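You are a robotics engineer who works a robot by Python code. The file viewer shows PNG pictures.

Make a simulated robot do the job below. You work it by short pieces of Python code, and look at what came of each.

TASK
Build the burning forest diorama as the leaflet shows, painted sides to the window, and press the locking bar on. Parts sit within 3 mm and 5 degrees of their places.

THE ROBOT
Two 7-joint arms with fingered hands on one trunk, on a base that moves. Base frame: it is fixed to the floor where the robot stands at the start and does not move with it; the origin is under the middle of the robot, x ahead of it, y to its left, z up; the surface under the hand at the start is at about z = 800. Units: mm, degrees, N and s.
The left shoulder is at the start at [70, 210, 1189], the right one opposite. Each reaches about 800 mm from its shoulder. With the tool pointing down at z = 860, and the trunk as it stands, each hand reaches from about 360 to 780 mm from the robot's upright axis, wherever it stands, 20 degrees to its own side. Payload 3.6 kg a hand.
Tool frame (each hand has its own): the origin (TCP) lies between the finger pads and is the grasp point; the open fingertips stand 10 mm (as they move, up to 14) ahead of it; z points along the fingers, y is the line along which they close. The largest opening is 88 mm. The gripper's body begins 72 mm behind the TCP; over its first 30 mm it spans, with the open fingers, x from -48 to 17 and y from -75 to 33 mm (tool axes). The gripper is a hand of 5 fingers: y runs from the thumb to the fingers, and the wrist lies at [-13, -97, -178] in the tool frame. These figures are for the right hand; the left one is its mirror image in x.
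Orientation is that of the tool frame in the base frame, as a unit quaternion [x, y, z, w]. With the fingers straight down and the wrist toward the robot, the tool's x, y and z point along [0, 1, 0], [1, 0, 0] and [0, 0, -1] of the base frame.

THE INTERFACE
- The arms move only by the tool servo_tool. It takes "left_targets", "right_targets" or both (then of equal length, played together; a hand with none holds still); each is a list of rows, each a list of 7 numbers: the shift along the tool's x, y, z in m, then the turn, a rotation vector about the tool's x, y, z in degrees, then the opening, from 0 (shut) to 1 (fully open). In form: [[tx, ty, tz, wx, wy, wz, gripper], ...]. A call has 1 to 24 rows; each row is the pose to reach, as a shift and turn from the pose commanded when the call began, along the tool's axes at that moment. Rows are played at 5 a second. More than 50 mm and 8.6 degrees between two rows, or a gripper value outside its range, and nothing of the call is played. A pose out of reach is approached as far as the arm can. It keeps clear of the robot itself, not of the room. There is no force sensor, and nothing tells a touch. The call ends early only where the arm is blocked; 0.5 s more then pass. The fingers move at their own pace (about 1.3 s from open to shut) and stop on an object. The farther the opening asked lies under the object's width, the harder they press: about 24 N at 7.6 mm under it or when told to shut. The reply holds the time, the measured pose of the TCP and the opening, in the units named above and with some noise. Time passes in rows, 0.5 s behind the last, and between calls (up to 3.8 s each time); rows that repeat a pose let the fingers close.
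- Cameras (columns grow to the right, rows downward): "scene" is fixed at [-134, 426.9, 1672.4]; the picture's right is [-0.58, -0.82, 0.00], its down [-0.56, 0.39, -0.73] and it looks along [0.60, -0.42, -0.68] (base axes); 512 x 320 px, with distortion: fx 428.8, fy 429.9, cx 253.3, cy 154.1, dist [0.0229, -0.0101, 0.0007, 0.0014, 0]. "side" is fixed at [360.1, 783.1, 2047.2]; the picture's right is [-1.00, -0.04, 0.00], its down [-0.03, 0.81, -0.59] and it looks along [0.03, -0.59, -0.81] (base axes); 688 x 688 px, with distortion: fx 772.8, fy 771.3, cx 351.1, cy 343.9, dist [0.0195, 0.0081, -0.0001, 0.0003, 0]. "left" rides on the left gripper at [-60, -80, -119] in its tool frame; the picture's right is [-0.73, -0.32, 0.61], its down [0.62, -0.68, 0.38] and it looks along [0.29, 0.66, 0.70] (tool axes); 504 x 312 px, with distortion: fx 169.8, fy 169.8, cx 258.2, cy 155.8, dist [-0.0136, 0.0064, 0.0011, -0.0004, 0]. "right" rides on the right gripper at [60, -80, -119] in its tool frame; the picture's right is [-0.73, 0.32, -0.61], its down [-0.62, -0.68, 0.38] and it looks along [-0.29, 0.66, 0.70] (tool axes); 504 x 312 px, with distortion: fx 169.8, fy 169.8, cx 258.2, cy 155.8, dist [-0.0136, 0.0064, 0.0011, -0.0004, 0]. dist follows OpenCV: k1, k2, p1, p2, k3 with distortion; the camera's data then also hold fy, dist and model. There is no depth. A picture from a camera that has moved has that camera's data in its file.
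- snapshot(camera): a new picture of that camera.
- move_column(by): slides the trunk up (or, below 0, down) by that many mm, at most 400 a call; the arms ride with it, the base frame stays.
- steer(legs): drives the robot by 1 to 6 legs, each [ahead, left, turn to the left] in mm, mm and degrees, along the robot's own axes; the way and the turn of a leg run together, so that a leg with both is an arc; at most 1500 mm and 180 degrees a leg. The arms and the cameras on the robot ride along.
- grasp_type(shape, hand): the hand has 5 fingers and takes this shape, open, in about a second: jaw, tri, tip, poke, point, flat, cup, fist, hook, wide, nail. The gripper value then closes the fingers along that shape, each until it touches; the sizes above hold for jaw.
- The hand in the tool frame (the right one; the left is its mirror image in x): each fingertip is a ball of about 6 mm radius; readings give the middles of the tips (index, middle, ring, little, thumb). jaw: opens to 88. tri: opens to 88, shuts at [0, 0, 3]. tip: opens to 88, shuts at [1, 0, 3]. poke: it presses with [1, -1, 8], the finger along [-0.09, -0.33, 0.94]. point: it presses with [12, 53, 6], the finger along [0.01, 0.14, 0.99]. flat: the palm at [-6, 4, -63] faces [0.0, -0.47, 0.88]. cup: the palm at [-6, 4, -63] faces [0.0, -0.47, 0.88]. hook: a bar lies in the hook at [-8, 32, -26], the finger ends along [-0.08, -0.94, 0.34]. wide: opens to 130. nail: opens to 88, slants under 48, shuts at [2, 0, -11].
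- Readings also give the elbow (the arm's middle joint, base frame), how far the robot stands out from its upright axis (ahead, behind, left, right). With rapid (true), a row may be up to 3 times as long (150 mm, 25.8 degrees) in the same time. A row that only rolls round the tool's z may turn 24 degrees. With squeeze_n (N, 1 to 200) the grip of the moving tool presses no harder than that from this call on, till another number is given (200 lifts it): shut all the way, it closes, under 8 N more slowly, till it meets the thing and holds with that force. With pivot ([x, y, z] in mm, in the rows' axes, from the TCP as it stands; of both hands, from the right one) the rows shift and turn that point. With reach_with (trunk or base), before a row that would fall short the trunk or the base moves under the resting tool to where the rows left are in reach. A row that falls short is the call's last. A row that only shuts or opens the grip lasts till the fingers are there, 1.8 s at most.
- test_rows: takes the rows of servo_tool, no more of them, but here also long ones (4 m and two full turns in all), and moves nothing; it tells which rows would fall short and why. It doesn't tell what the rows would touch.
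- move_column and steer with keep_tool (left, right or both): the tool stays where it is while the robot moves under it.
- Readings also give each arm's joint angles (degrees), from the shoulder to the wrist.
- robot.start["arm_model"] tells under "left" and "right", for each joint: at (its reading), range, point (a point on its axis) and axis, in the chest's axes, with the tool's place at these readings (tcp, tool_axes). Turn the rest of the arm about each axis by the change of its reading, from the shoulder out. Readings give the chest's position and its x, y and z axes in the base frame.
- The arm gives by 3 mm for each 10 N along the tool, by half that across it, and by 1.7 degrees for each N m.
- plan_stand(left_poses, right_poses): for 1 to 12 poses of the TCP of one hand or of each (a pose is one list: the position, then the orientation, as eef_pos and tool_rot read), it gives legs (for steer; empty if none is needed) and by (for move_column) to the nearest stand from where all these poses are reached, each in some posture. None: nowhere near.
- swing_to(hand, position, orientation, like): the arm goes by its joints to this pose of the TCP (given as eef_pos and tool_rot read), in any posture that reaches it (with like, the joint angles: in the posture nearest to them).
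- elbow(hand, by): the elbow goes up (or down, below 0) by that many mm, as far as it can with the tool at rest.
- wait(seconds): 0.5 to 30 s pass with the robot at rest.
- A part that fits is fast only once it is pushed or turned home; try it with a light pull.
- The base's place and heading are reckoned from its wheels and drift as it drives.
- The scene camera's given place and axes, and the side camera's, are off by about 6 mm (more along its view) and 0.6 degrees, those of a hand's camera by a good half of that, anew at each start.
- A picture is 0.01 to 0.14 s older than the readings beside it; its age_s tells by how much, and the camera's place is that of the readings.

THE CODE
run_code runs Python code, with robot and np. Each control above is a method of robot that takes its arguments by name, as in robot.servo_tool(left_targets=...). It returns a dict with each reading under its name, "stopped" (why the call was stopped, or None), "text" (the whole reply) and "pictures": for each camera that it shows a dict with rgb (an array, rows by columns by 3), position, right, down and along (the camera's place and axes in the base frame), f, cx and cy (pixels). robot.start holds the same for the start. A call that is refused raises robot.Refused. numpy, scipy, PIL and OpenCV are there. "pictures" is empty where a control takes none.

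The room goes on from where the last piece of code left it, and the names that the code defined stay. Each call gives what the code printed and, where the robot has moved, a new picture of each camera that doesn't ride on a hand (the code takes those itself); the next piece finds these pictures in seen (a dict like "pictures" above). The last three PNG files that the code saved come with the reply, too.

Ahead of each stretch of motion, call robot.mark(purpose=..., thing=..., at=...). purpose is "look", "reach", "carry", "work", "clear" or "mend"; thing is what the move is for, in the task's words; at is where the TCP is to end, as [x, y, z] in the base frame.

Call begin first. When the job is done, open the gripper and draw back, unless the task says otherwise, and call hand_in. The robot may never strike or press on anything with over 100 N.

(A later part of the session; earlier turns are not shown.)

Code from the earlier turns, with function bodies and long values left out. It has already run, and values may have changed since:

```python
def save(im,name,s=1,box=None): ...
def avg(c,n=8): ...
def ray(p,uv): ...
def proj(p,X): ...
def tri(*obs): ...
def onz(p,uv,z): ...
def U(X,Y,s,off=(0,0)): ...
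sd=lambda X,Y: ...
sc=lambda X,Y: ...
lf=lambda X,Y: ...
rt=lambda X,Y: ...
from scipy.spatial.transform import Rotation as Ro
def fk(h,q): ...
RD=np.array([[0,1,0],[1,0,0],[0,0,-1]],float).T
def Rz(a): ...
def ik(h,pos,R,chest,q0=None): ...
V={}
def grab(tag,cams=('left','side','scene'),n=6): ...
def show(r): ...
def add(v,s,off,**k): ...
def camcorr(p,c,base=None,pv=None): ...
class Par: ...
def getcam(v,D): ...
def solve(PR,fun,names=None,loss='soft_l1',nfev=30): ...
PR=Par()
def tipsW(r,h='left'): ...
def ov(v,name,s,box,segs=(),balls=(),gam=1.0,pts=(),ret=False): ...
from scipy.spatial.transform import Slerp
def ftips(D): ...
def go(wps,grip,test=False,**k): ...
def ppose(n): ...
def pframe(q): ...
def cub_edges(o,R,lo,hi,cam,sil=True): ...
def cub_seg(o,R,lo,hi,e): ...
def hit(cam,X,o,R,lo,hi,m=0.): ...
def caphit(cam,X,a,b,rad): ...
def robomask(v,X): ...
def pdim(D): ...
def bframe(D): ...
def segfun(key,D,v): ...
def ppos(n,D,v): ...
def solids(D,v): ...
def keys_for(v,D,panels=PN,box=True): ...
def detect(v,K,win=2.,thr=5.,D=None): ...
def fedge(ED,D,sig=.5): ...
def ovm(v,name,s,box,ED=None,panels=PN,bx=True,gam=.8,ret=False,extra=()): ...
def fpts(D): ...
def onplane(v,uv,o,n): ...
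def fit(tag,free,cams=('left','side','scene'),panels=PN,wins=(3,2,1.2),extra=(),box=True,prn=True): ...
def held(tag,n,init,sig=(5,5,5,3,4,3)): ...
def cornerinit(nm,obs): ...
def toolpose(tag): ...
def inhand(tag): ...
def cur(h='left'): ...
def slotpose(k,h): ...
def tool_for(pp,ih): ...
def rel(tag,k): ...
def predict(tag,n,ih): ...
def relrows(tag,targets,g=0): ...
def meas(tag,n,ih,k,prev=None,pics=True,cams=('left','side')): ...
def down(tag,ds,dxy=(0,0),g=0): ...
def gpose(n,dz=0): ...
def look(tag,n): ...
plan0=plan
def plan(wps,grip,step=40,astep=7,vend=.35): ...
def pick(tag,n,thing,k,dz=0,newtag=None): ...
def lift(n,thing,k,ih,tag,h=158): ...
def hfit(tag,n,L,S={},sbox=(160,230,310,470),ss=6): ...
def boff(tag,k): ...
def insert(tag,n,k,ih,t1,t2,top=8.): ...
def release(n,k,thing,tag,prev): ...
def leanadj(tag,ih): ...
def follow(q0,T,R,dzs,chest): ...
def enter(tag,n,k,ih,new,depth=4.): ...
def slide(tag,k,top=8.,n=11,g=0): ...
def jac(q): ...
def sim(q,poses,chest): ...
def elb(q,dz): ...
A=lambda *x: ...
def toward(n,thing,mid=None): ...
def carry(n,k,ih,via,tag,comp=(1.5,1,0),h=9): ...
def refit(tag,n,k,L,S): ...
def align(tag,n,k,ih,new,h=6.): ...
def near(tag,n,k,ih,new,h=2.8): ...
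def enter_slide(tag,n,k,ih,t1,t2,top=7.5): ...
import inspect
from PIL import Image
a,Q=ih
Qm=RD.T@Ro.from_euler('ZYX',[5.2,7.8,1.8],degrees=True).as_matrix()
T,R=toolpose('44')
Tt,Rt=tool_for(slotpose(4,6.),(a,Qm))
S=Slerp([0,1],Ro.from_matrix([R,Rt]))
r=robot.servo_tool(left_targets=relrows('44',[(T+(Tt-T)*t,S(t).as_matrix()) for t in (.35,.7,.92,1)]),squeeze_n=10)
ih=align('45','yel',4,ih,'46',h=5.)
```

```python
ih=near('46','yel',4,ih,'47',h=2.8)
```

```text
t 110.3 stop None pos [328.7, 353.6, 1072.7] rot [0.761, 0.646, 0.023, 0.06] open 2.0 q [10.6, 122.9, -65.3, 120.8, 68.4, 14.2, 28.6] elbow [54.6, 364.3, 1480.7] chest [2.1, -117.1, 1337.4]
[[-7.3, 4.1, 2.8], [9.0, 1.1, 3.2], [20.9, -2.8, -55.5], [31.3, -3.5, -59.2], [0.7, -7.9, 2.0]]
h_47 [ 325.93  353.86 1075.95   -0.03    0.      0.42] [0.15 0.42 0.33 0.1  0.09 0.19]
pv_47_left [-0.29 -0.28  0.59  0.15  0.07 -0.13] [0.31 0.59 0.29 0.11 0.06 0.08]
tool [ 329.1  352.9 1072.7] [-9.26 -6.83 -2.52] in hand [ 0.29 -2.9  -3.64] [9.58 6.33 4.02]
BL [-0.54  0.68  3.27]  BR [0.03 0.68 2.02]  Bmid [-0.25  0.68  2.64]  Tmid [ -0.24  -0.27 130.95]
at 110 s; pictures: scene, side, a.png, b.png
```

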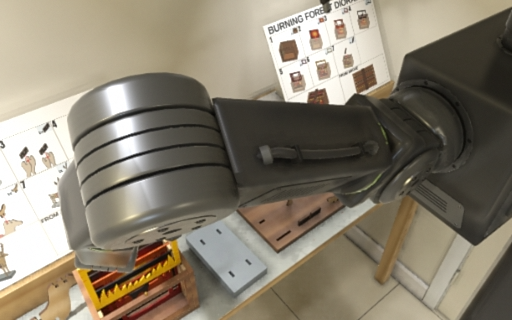

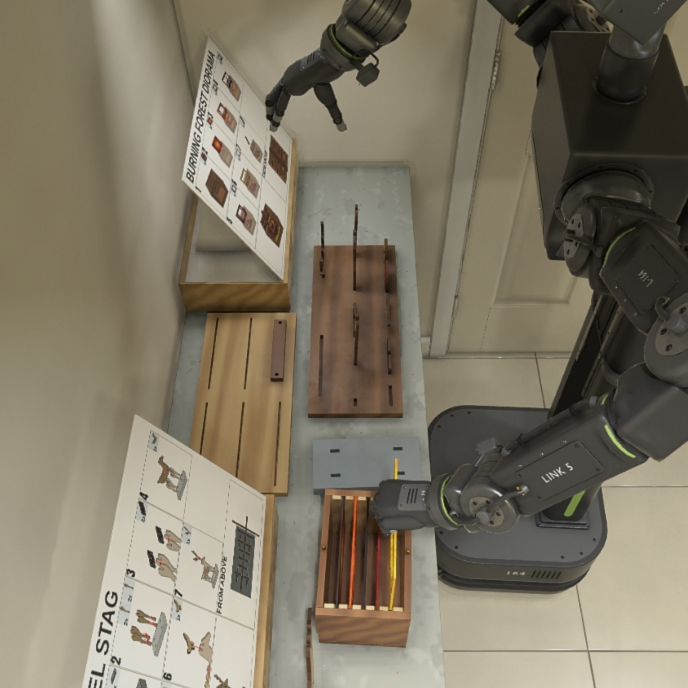

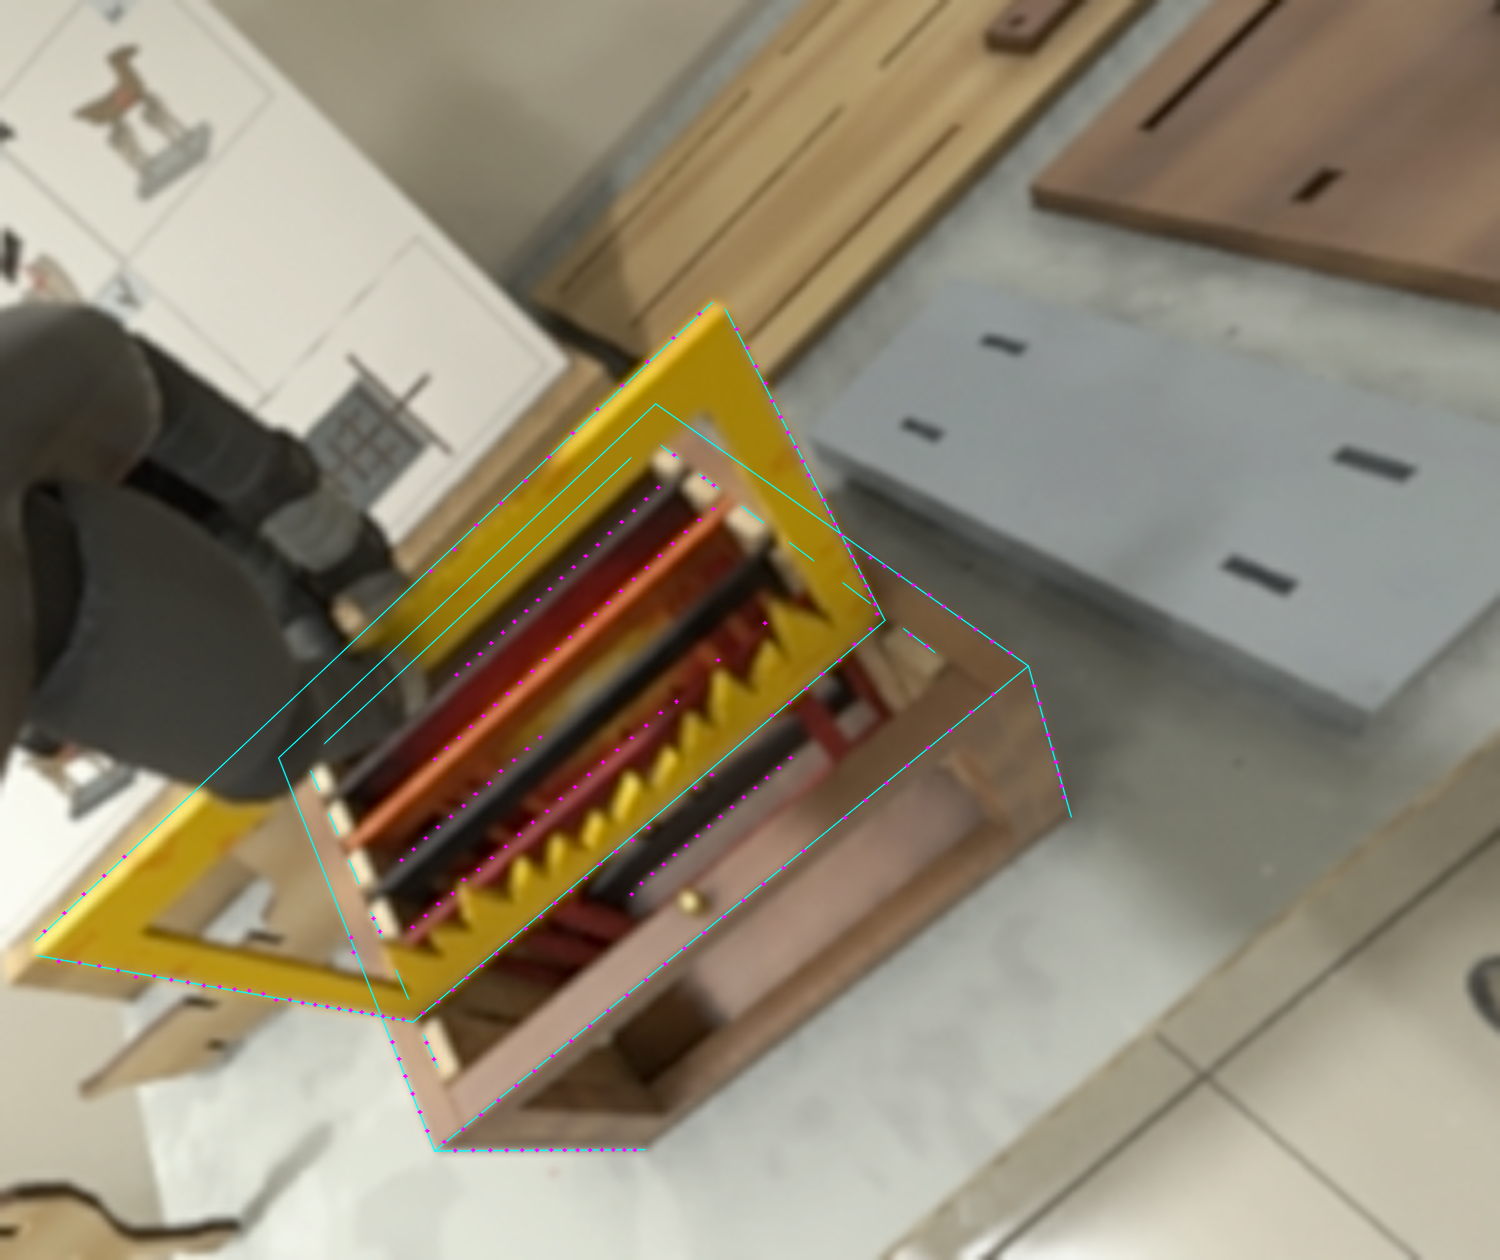

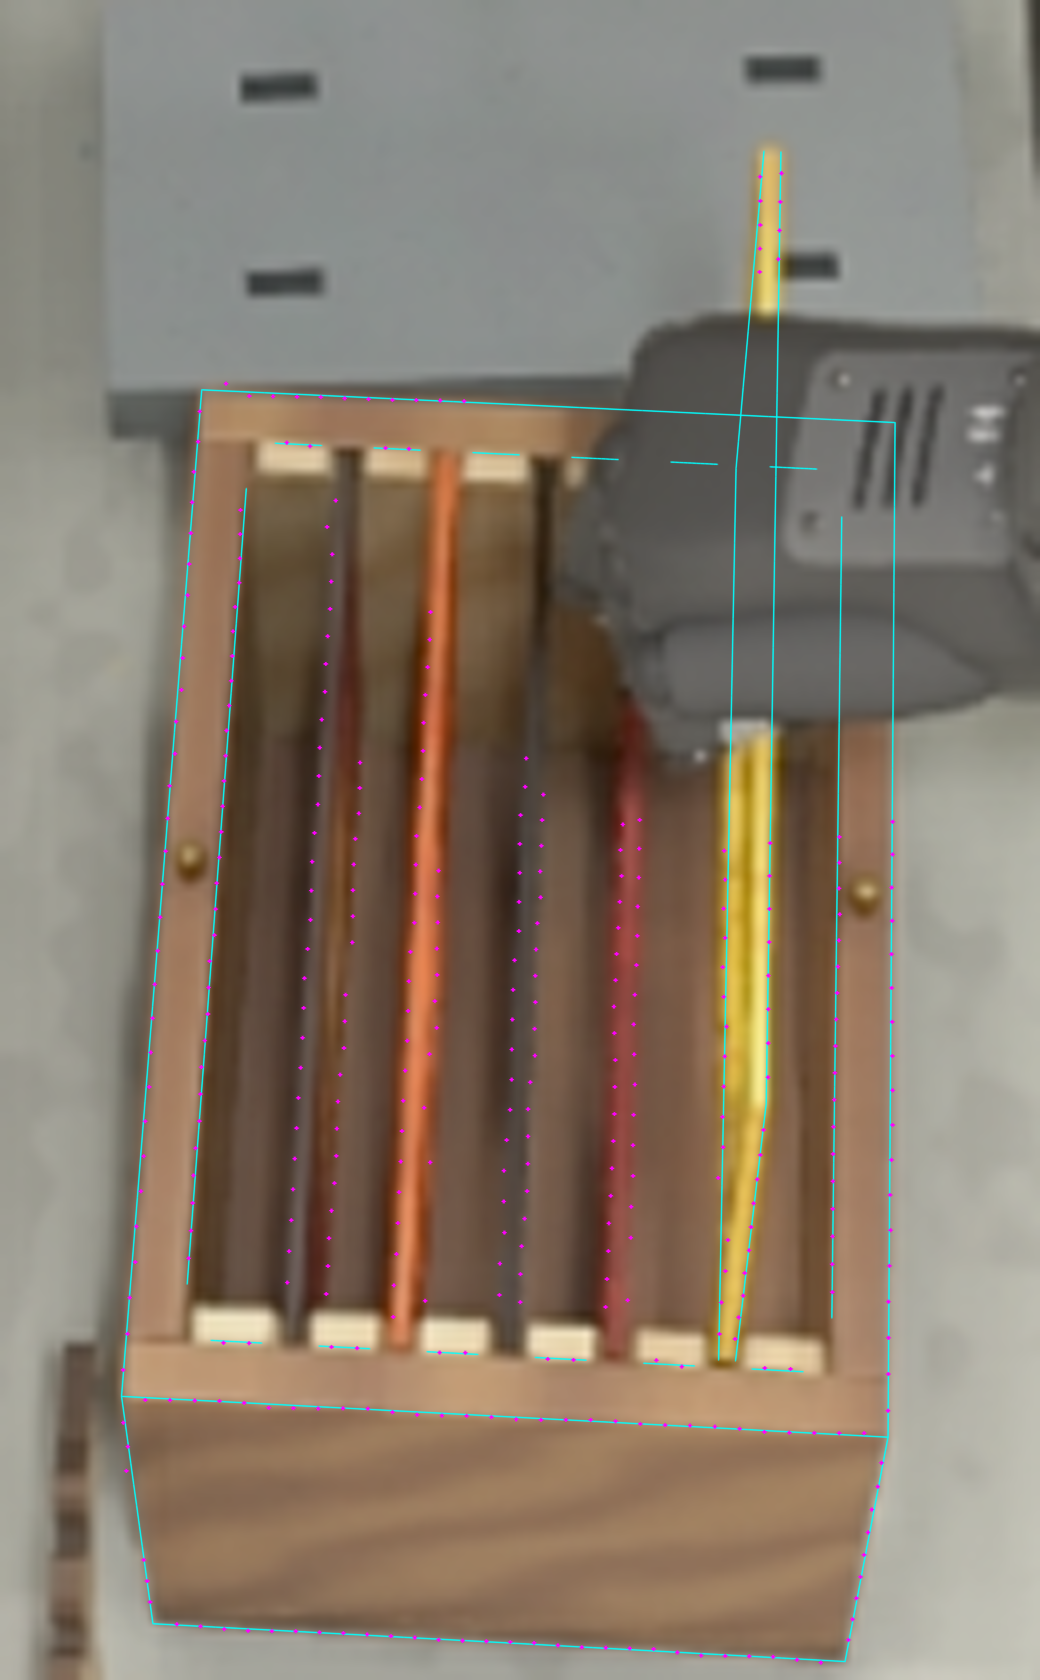

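```python
ih=enter_slide('47','yel',4,ih,'48','49',top=9.)
```

```text
t 111.5 stop None pos [328.9, 352.5, 1064.7] rot [0.764, 0.642, 0.021, 0.06] open 0.3 q [10.8, 121.4, -65.7, 120.0, 68.2, 14.0, 27.7] elbow [56.4, 367.2, 1476.8] chest [2.1, -117.1, 1337.4]
[[-7.3, 4.1, 2.8], [6.6, 1.2, 2.2], [20.9, -2.8, -55.5], [31.3, -3.5, -59.2], [-0.3, -9.1, 2.2]]
h_48 [ 325.96  353.21 1067.67   -0.6     0.27   -0.07] [0.14 0.4  0.31 0.09 0.09 0.19]
pv_48_left [-0.2  -0.19  1.01  0.14  0.   -0.1 ] [0.31 0.56 0.27 0.11 0.07 0.07]
tool [ 329.2  352.5 1065. ] [-9.7  -6.82 -2.64] in hand [-0.02 -2.92 -3.07] [9.48 6.57 3.64]
BL [-0.27 -1.08 -5.74]  BR [-1.37 -1.08 -5.53]  Bmid [-0.82 -1.08 -5.63]  Tmid [ -0.21  -0.93 122.68]  
slip [-0.31 -0.01  0.57] [-0.37  0.24 -0.11]
every row is in reach
left fingertips at the last pose, as now bent (base frame): [[332.0, 346.0, 948.0], [331.0, 359.0, 947.0], [324.0, 378.0, 1004.0], [324.0, 388.0, 1007.0], [320.0, 355.0, 947.0]]
t 114.2 stop None pos [328.5, 354.5, 951.4] rot [0.764, 0.642, 0.021, 0.06] open 0.9 q [22.8, 100.7, -81.1, 107.5, 82.3, 12.0, 2.2] elbow [68.5, 398.5, 1368.4] chest [1.8, -116.3, 1337.3]
[[-7.3, 4.1, 2.8], [7.1, 1.1, 2.5], [20.9, -2.8, -55.5], [31.3, -3.5, -59.2], [-0.4, -7.4, 2.1]]
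h_49 [326.67 354.42 955.37  -0.13   0.45  -0.06] [0.19 0.33 0.3  0.19 0.15 0.29]
pv_49_left [ 0.37  0.29  0.38  0.01 -0.05 -0.05] [0.21 0.39 0.2  0.09 0.07 0.07]
tool [329.7 353.4 952. ] [-9.68 -6.78 -2.59] in hand [ 0.37 -2.71 -3.7 ] [9.93 6.7  3.64]
BL [  -0.64    0.15 -118.03]  BR [  -0.37    0.15 -117.84]  Bmid [  -0.5     0.15 -117.93]  Tmid [ 0.5   0.29 10.37]
at 114 s; pictures: scene, side, a.png, b.png
```

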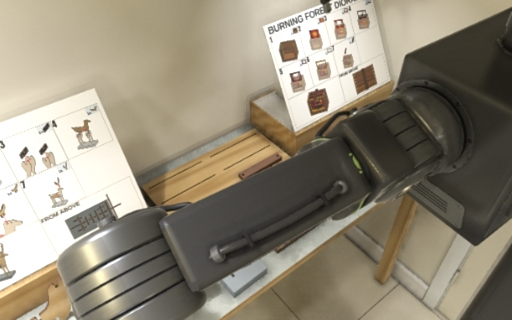

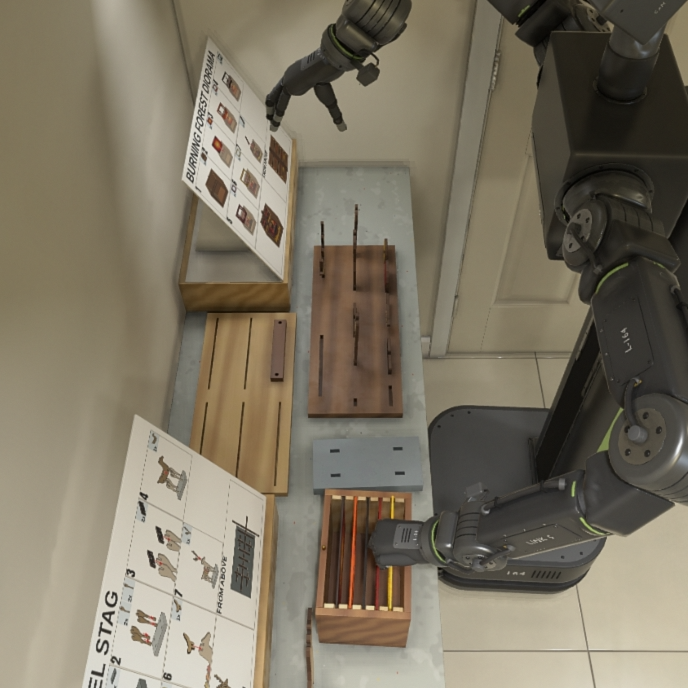

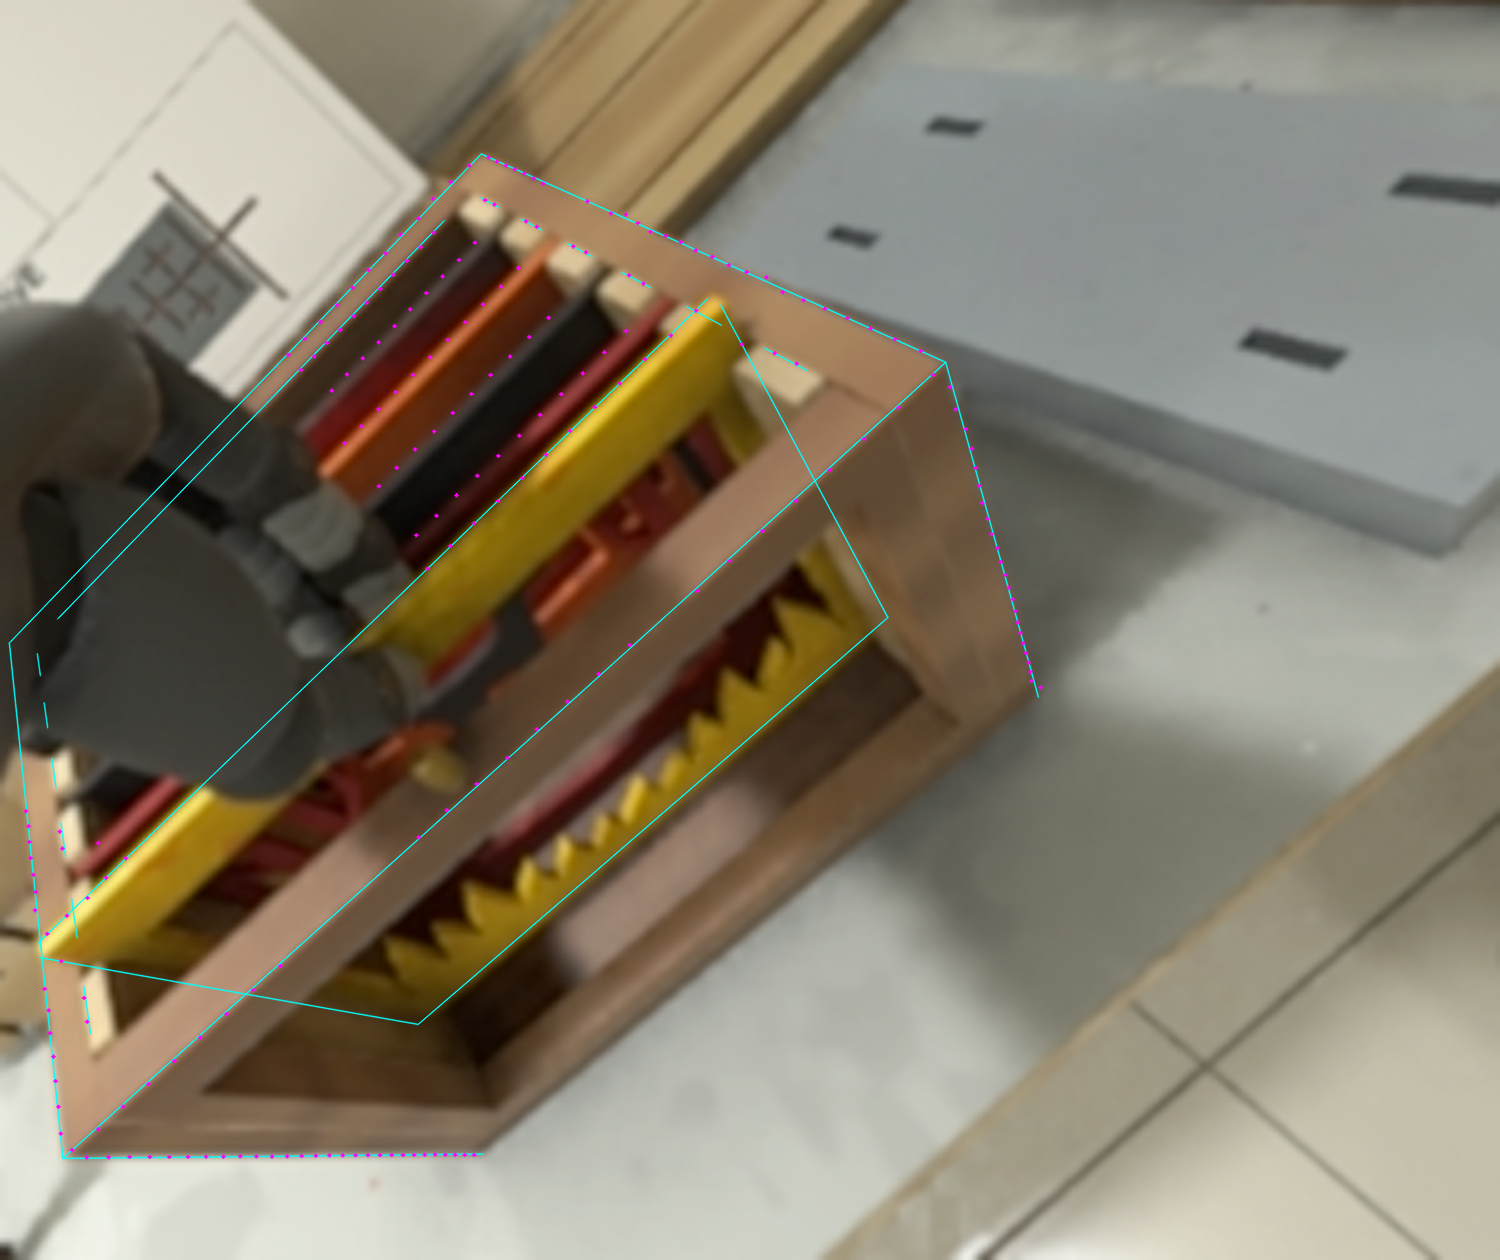

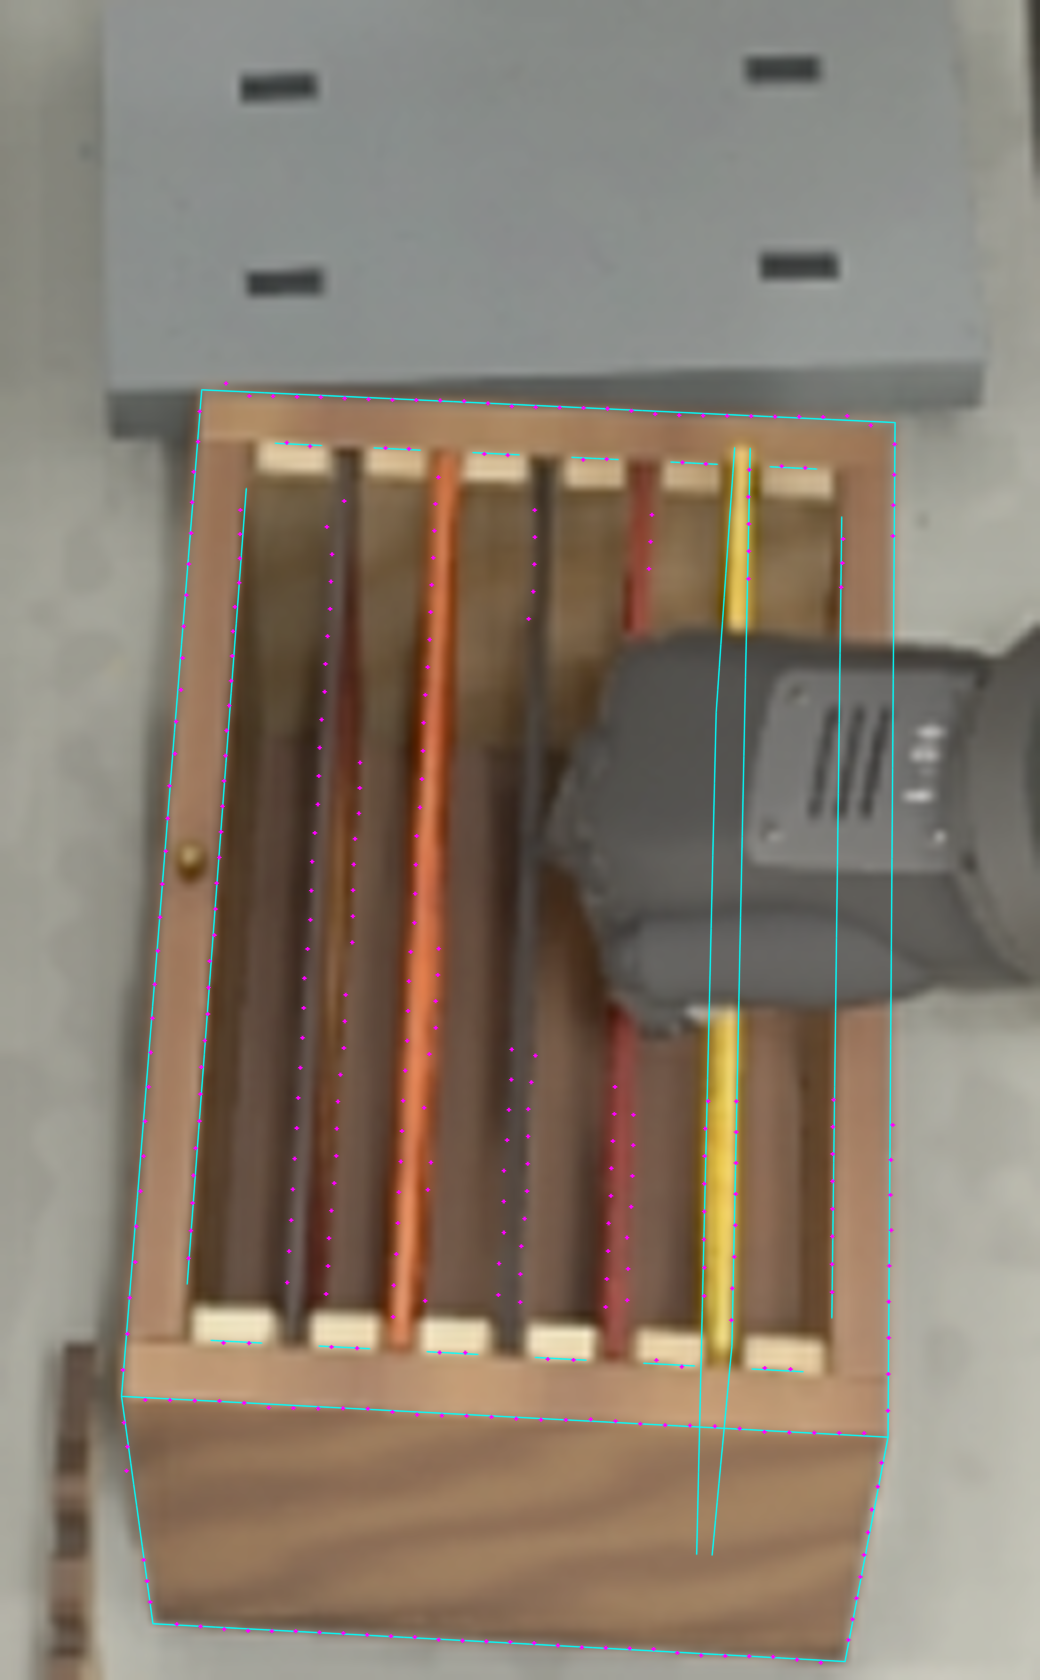

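```python
T,R=cur()
r=robot.servo_tool(left_targets=[list(R.T@[0,0,-.0025])+[0,0,0,0]]);show(r)
print('top',release('yel',4,'yellow flame panel','50','49'))
```

```text
t 114.8 stop None pos [329.1, 354.7, 947.6] rot [0.764, 0.642, 0.021, 0.06] open 0.9 q [22.7, 100.3, -81.3, 107.1, 82.3, 12.2, 2.1] elbow [63.0, 397.5, 1364.6] chest [1.9, -116.2, 1337.2]
t 115.6 stop None pos [328.7, 353.1, 948.0] rot [0.764, 0.642, 0.021, 0.06] open 4.5 q [22.7, 100.3, -81.3, 107.1, 82.4, 12.2, 2.0] elbow [64.0, 398.9, 1361.8] chest [2.3, -116.2, 1337.2]
[[-7.5, 6.0, 2.5], [6.1, 4.0, 2.9], [20.9, -2.8, -55.5], [31.3, -3.5, -59.2], [-0.3, -10.5, 2.8]]
d_yel [326.39 354.13 947.25  -0.16   0.32  -0.11] [0.2  0.7  0.32 0.16 0.14 0.25]
pv_50_left [ 0.58  0.27  2.38  0.11 -0.01  0.03] [0.21 0.38 0.19 0.09 0.07 0.07]
top 2.257977602649703
at 116 s; pictures: scene, side, c.png
```

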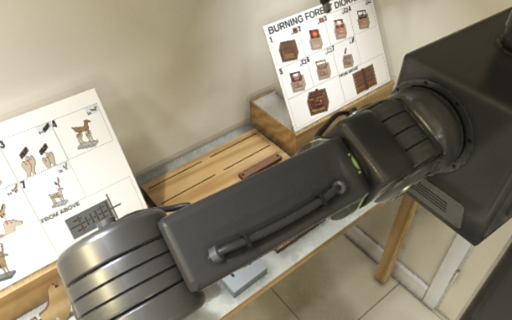

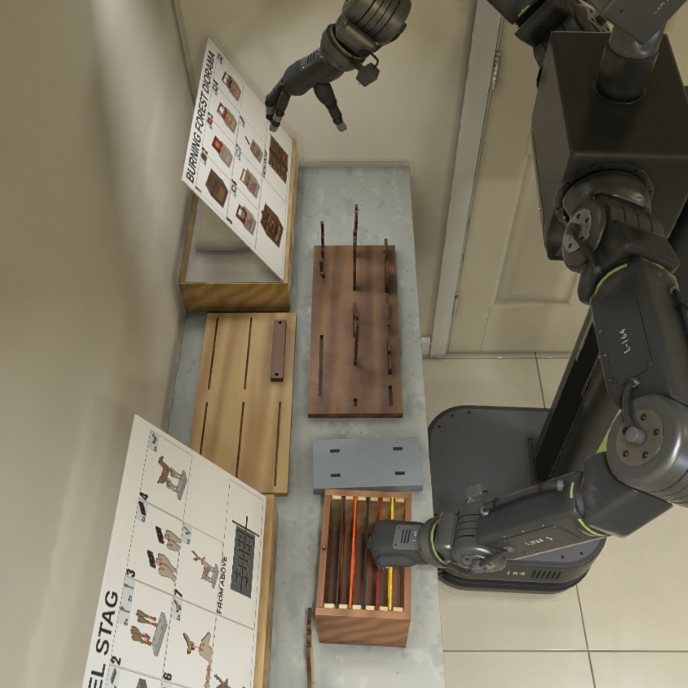

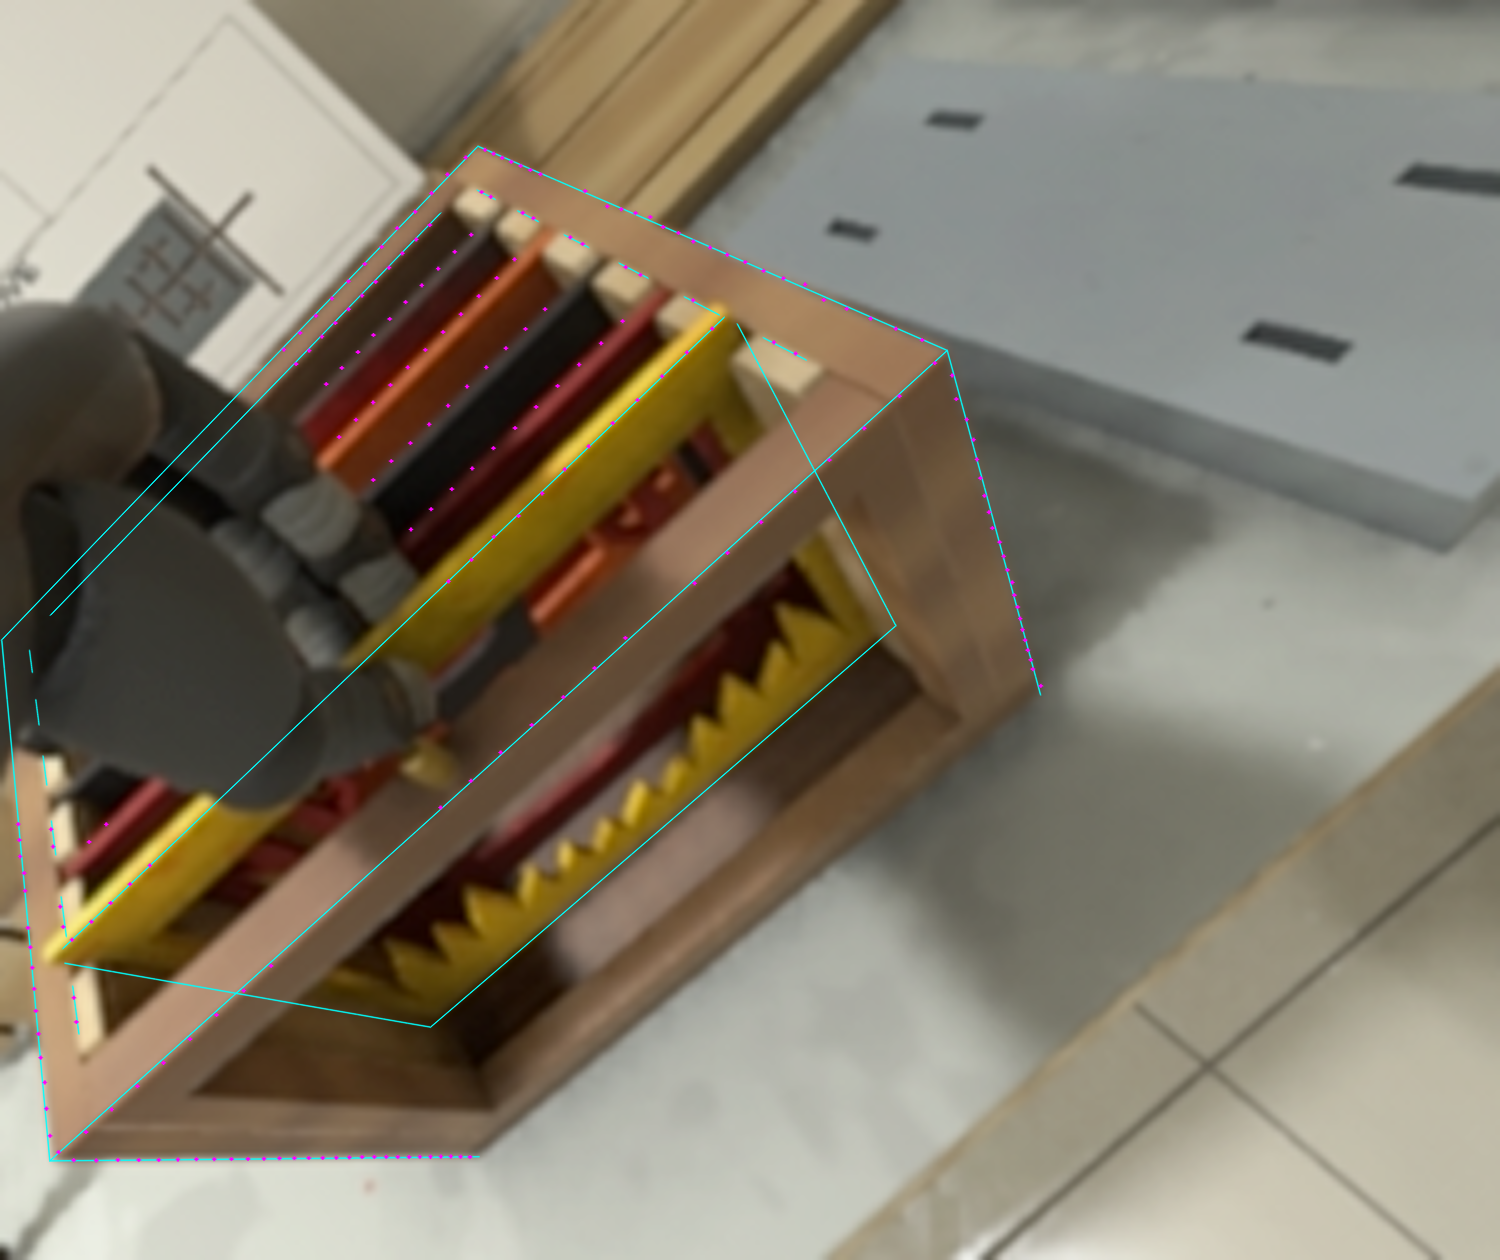

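```python
import dis
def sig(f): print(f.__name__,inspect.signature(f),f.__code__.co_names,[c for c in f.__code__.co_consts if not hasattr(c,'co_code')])
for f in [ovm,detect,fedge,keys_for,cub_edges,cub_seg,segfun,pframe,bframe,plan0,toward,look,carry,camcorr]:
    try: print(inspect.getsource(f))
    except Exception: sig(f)
# bar model: pose = centre of top face, ZYX euler; long axis = local y
PR.add('bar0',np.array([549.5,-88,831.3,2.9,0,0]),[3,3,3,2,.2,.2]);PR.add('bard',np.array([24,140,12.]),[5,8,5])
def barframe(q): return q[:3],Ro.from_euler('ZYX',q[3:],degrees=True).as_matrix()
def barcorn(q,d,sx,sy,sz): o,R=barframe(q);return o+R@[sx*d[0]/2,sy*d[1]/2,-sz*d[2]]
def baredges(q,d,cam):
    o,R=barframe(q);c=R.T@(cam-o);vis={('x',1):c[0]>d[0]/2,('x',-1):c[0]<-d[0]/2,('y',1):c[1]>d[1]/2,('y',-1):c[1]<-d[1]/2,('z',0):c[2]>0,('z',1):c[2]<-d[2]}
    E=[]
    for s in(1,-1):
        for z in(0,1):
            if vis[('x',s)] or vis[('z',z)]: E.append(((s,-1,z),(s,1,z)))
            if vis[('y',s)] or vis[('z',z)]: E.append(((-1,s,z),(1,s,z)))
        for t in(1,-1):
            if vis[('x',s)] or vis[('y',t)]: E.append(((s,t,0),(s,t,1)))
    return E
def barov(v,nm,s=8,pad=14,pts=(),gam=.7,half=61.87,box=None):
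    p=getcam(v,PR.v);q=PR.v[nm];d=PR.v['bard'];o,R=barframe(q)
    segs=[(barcorn(q,d,*a),barcorn(q,d,*b)) for a,b in baredges(q,d,p['position'])]
    t=np.linspace(0,2*np.pi,13)
    for sg in(1,-1):
        c=[o+R@[3*np.cos(a),sg*half+3*np.sin(a),0] for a in t];segs+=list(zip(c[:-1],c[1:]))
    uv=proj(p,np.array([x for sgm in segs for x in sgm]));H,W=V[v]['rgb'].shape[:2]
    if box is None: box=(max(0,int(uv[:,0].min()-pad)),max(0,int(uv[:,1].min()-pad)),min(W,int(uv[:,0].max()+pad)),min(H,int(uv[:,1].max()+pad)))
    return ov(v,None,s,box,segs,gam=gam,pts=pts,ret=True),box
def sheet(ims,name,W=1900):
    x=y=h=0;pos=[]
    for im in ims:
        if x+im.shape[1]>W: x=0;y+=h+4;h=0
        pos.append((x,y));x+=im.shape[1]+4;h=max(h,im.shape[0])
    S=Image.new('RGB',(W,y+h))
    for im,p in zip(ims,pos): S.paste(Image.fromarray(im),p)
    S.save(name)
ims=[]
for v in ['11_left','12_left','19_left','20_left','38_left','39_left','50_side']:
    im,b=barov(v,'bar0',6);print(v,b,getcam(v,PR.v)['position'].round(0));ims.append(im)
sheet(ims,'a.png')
```

```text
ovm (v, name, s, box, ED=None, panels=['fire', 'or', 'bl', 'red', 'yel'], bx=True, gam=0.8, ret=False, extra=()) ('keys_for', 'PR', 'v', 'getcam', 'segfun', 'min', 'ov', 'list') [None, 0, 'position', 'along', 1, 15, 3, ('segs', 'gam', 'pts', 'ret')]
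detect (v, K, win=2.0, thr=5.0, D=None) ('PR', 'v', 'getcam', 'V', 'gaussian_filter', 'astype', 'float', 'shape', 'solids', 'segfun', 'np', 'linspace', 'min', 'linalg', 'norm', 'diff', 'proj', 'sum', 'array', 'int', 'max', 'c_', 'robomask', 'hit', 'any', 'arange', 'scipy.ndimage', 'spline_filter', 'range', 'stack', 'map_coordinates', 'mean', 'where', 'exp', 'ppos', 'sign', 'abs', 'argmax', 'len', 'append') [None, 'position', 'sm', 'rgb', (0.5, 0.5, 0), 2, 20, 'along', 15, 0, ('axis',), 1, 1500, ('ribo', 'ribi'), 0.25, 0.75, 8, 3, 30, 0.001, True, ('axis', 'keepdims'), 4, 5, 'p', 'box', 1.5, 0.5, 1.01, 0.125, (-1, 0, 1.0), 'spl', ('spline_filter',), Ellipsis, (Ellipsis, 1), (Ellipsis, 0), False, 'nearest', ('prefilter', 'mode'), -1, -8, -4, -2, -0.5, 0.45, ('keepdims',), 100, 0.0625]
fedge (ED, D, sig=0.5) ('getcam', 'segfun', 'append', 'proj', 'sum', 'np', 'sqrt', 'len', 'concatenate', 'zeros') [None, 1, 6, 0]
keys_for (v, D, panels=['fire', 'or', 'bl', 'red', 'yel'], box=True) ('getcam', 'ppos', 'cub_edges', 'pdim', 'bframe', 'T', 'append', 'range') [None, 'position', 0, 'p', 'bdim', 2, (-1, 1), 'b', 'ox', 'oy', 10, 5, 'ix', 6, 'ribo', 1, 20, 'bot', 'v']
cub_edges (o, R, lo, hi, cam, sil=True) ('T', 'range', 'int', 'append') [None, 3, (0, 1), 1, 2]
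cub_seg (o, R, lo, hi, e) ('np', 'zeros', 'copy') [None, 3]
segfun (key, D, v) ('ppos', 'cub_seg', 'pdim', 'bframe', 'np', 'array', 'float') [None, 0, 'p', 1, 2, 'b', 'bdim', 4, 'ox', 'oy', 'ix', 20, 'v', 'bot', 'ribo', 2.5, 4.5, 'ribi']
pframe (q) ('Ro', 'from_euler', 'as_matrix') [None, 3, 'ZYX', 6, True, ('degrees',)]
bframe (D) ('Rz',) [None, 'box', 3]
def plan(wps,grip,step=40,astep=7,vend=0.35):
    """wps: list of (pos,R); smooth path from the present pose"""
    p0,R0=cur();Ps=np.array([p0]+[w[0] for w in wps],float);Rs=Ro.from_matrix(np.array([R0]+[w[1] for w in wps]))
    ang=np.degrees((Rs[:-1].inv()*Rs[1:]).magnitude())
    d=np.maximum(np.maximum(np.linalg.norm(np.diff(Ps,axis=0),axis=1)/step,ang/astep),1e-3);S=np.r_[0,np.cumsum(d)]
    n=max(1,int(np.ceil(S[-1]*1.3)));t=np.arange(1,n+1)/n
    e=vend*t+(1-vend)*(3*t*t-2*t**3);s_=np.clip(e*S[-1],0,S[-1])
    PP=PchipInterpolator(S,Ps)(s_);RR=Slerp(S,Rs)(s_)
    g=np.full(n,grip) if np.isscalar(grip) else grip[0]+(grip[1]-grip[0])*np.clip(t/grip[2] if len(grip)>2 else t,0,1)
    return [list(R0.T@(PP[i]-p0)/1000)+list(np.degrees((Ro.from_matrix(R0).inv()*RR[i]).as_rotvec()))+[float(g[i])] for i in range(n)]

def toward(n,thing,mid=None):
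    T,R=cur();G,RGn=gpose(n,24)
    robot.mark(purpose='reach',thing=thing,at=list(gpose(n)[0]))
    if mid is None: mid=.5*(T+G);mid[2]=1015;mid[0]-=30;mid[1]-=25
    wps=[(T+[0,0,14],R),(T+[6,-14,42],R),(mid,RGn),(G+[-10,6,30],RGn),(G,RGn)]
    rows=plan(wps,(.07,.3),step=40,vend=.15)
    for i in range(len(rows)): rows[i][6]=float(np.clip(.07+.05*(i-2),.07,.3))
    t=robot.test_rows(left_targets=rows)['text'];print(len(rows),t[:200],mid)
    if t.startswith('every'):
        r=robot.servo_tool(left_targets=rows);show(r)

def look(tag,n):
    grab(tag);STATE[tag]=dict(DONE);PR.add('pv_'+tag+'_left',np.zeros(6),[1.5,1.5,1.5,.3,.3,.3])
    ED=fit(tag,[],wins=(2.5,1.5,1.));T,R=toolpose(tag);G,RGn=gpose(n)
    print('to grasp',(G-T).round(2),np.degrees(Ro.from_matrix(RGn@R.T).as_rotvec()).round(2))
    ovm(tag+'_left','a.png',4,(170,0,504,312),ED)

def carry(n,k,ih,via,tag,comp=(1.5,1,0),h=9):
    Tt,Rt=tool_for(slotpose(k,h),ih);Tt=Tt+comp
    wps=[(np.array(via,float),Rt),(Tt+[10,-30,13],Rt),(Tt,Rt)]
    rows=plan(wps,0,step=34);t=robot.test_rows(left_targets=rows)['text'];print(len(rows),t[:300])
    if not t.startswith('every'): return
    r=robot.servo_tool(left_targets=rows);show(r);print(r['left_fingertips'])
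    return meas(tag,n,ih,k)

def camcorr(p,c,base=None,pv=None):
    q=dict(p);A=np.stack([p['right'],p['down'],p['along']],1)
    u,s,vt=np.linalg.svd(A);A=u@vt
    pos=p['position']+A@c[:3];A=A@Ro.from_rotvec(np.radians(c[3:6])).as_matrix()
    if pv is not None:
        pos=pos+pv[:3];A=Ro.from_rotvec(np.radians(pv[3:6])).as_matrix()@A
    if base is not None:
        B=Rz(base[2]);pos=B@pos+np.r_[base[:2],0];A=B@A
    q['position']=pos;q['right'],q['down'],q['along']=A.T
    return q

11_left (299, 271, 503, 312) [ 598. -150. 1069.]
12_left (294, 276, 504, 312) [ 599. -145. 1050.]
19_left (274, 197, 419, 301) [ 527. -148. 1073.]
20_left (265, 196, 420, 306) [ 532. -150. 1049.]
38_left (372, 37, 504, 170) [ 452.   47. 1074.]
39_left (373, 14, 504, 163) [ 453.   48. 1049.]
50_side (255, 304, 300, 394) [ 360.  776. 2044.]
at 116 s; pictures: none, as the robot has not moved
```

```python
import os
print(os.path.getsize('a.png'),Image.open('a.png').size)
sheet([ims[2],ims[3]],'a.png',1820);sheet([ims[4],ims[5]],'b.png',1600);sheet([ims[6]],'c.png',300)
```

```text
1579379 (1900, 2028)
at 116 s; pictures: a.png, b.png, c.png
```

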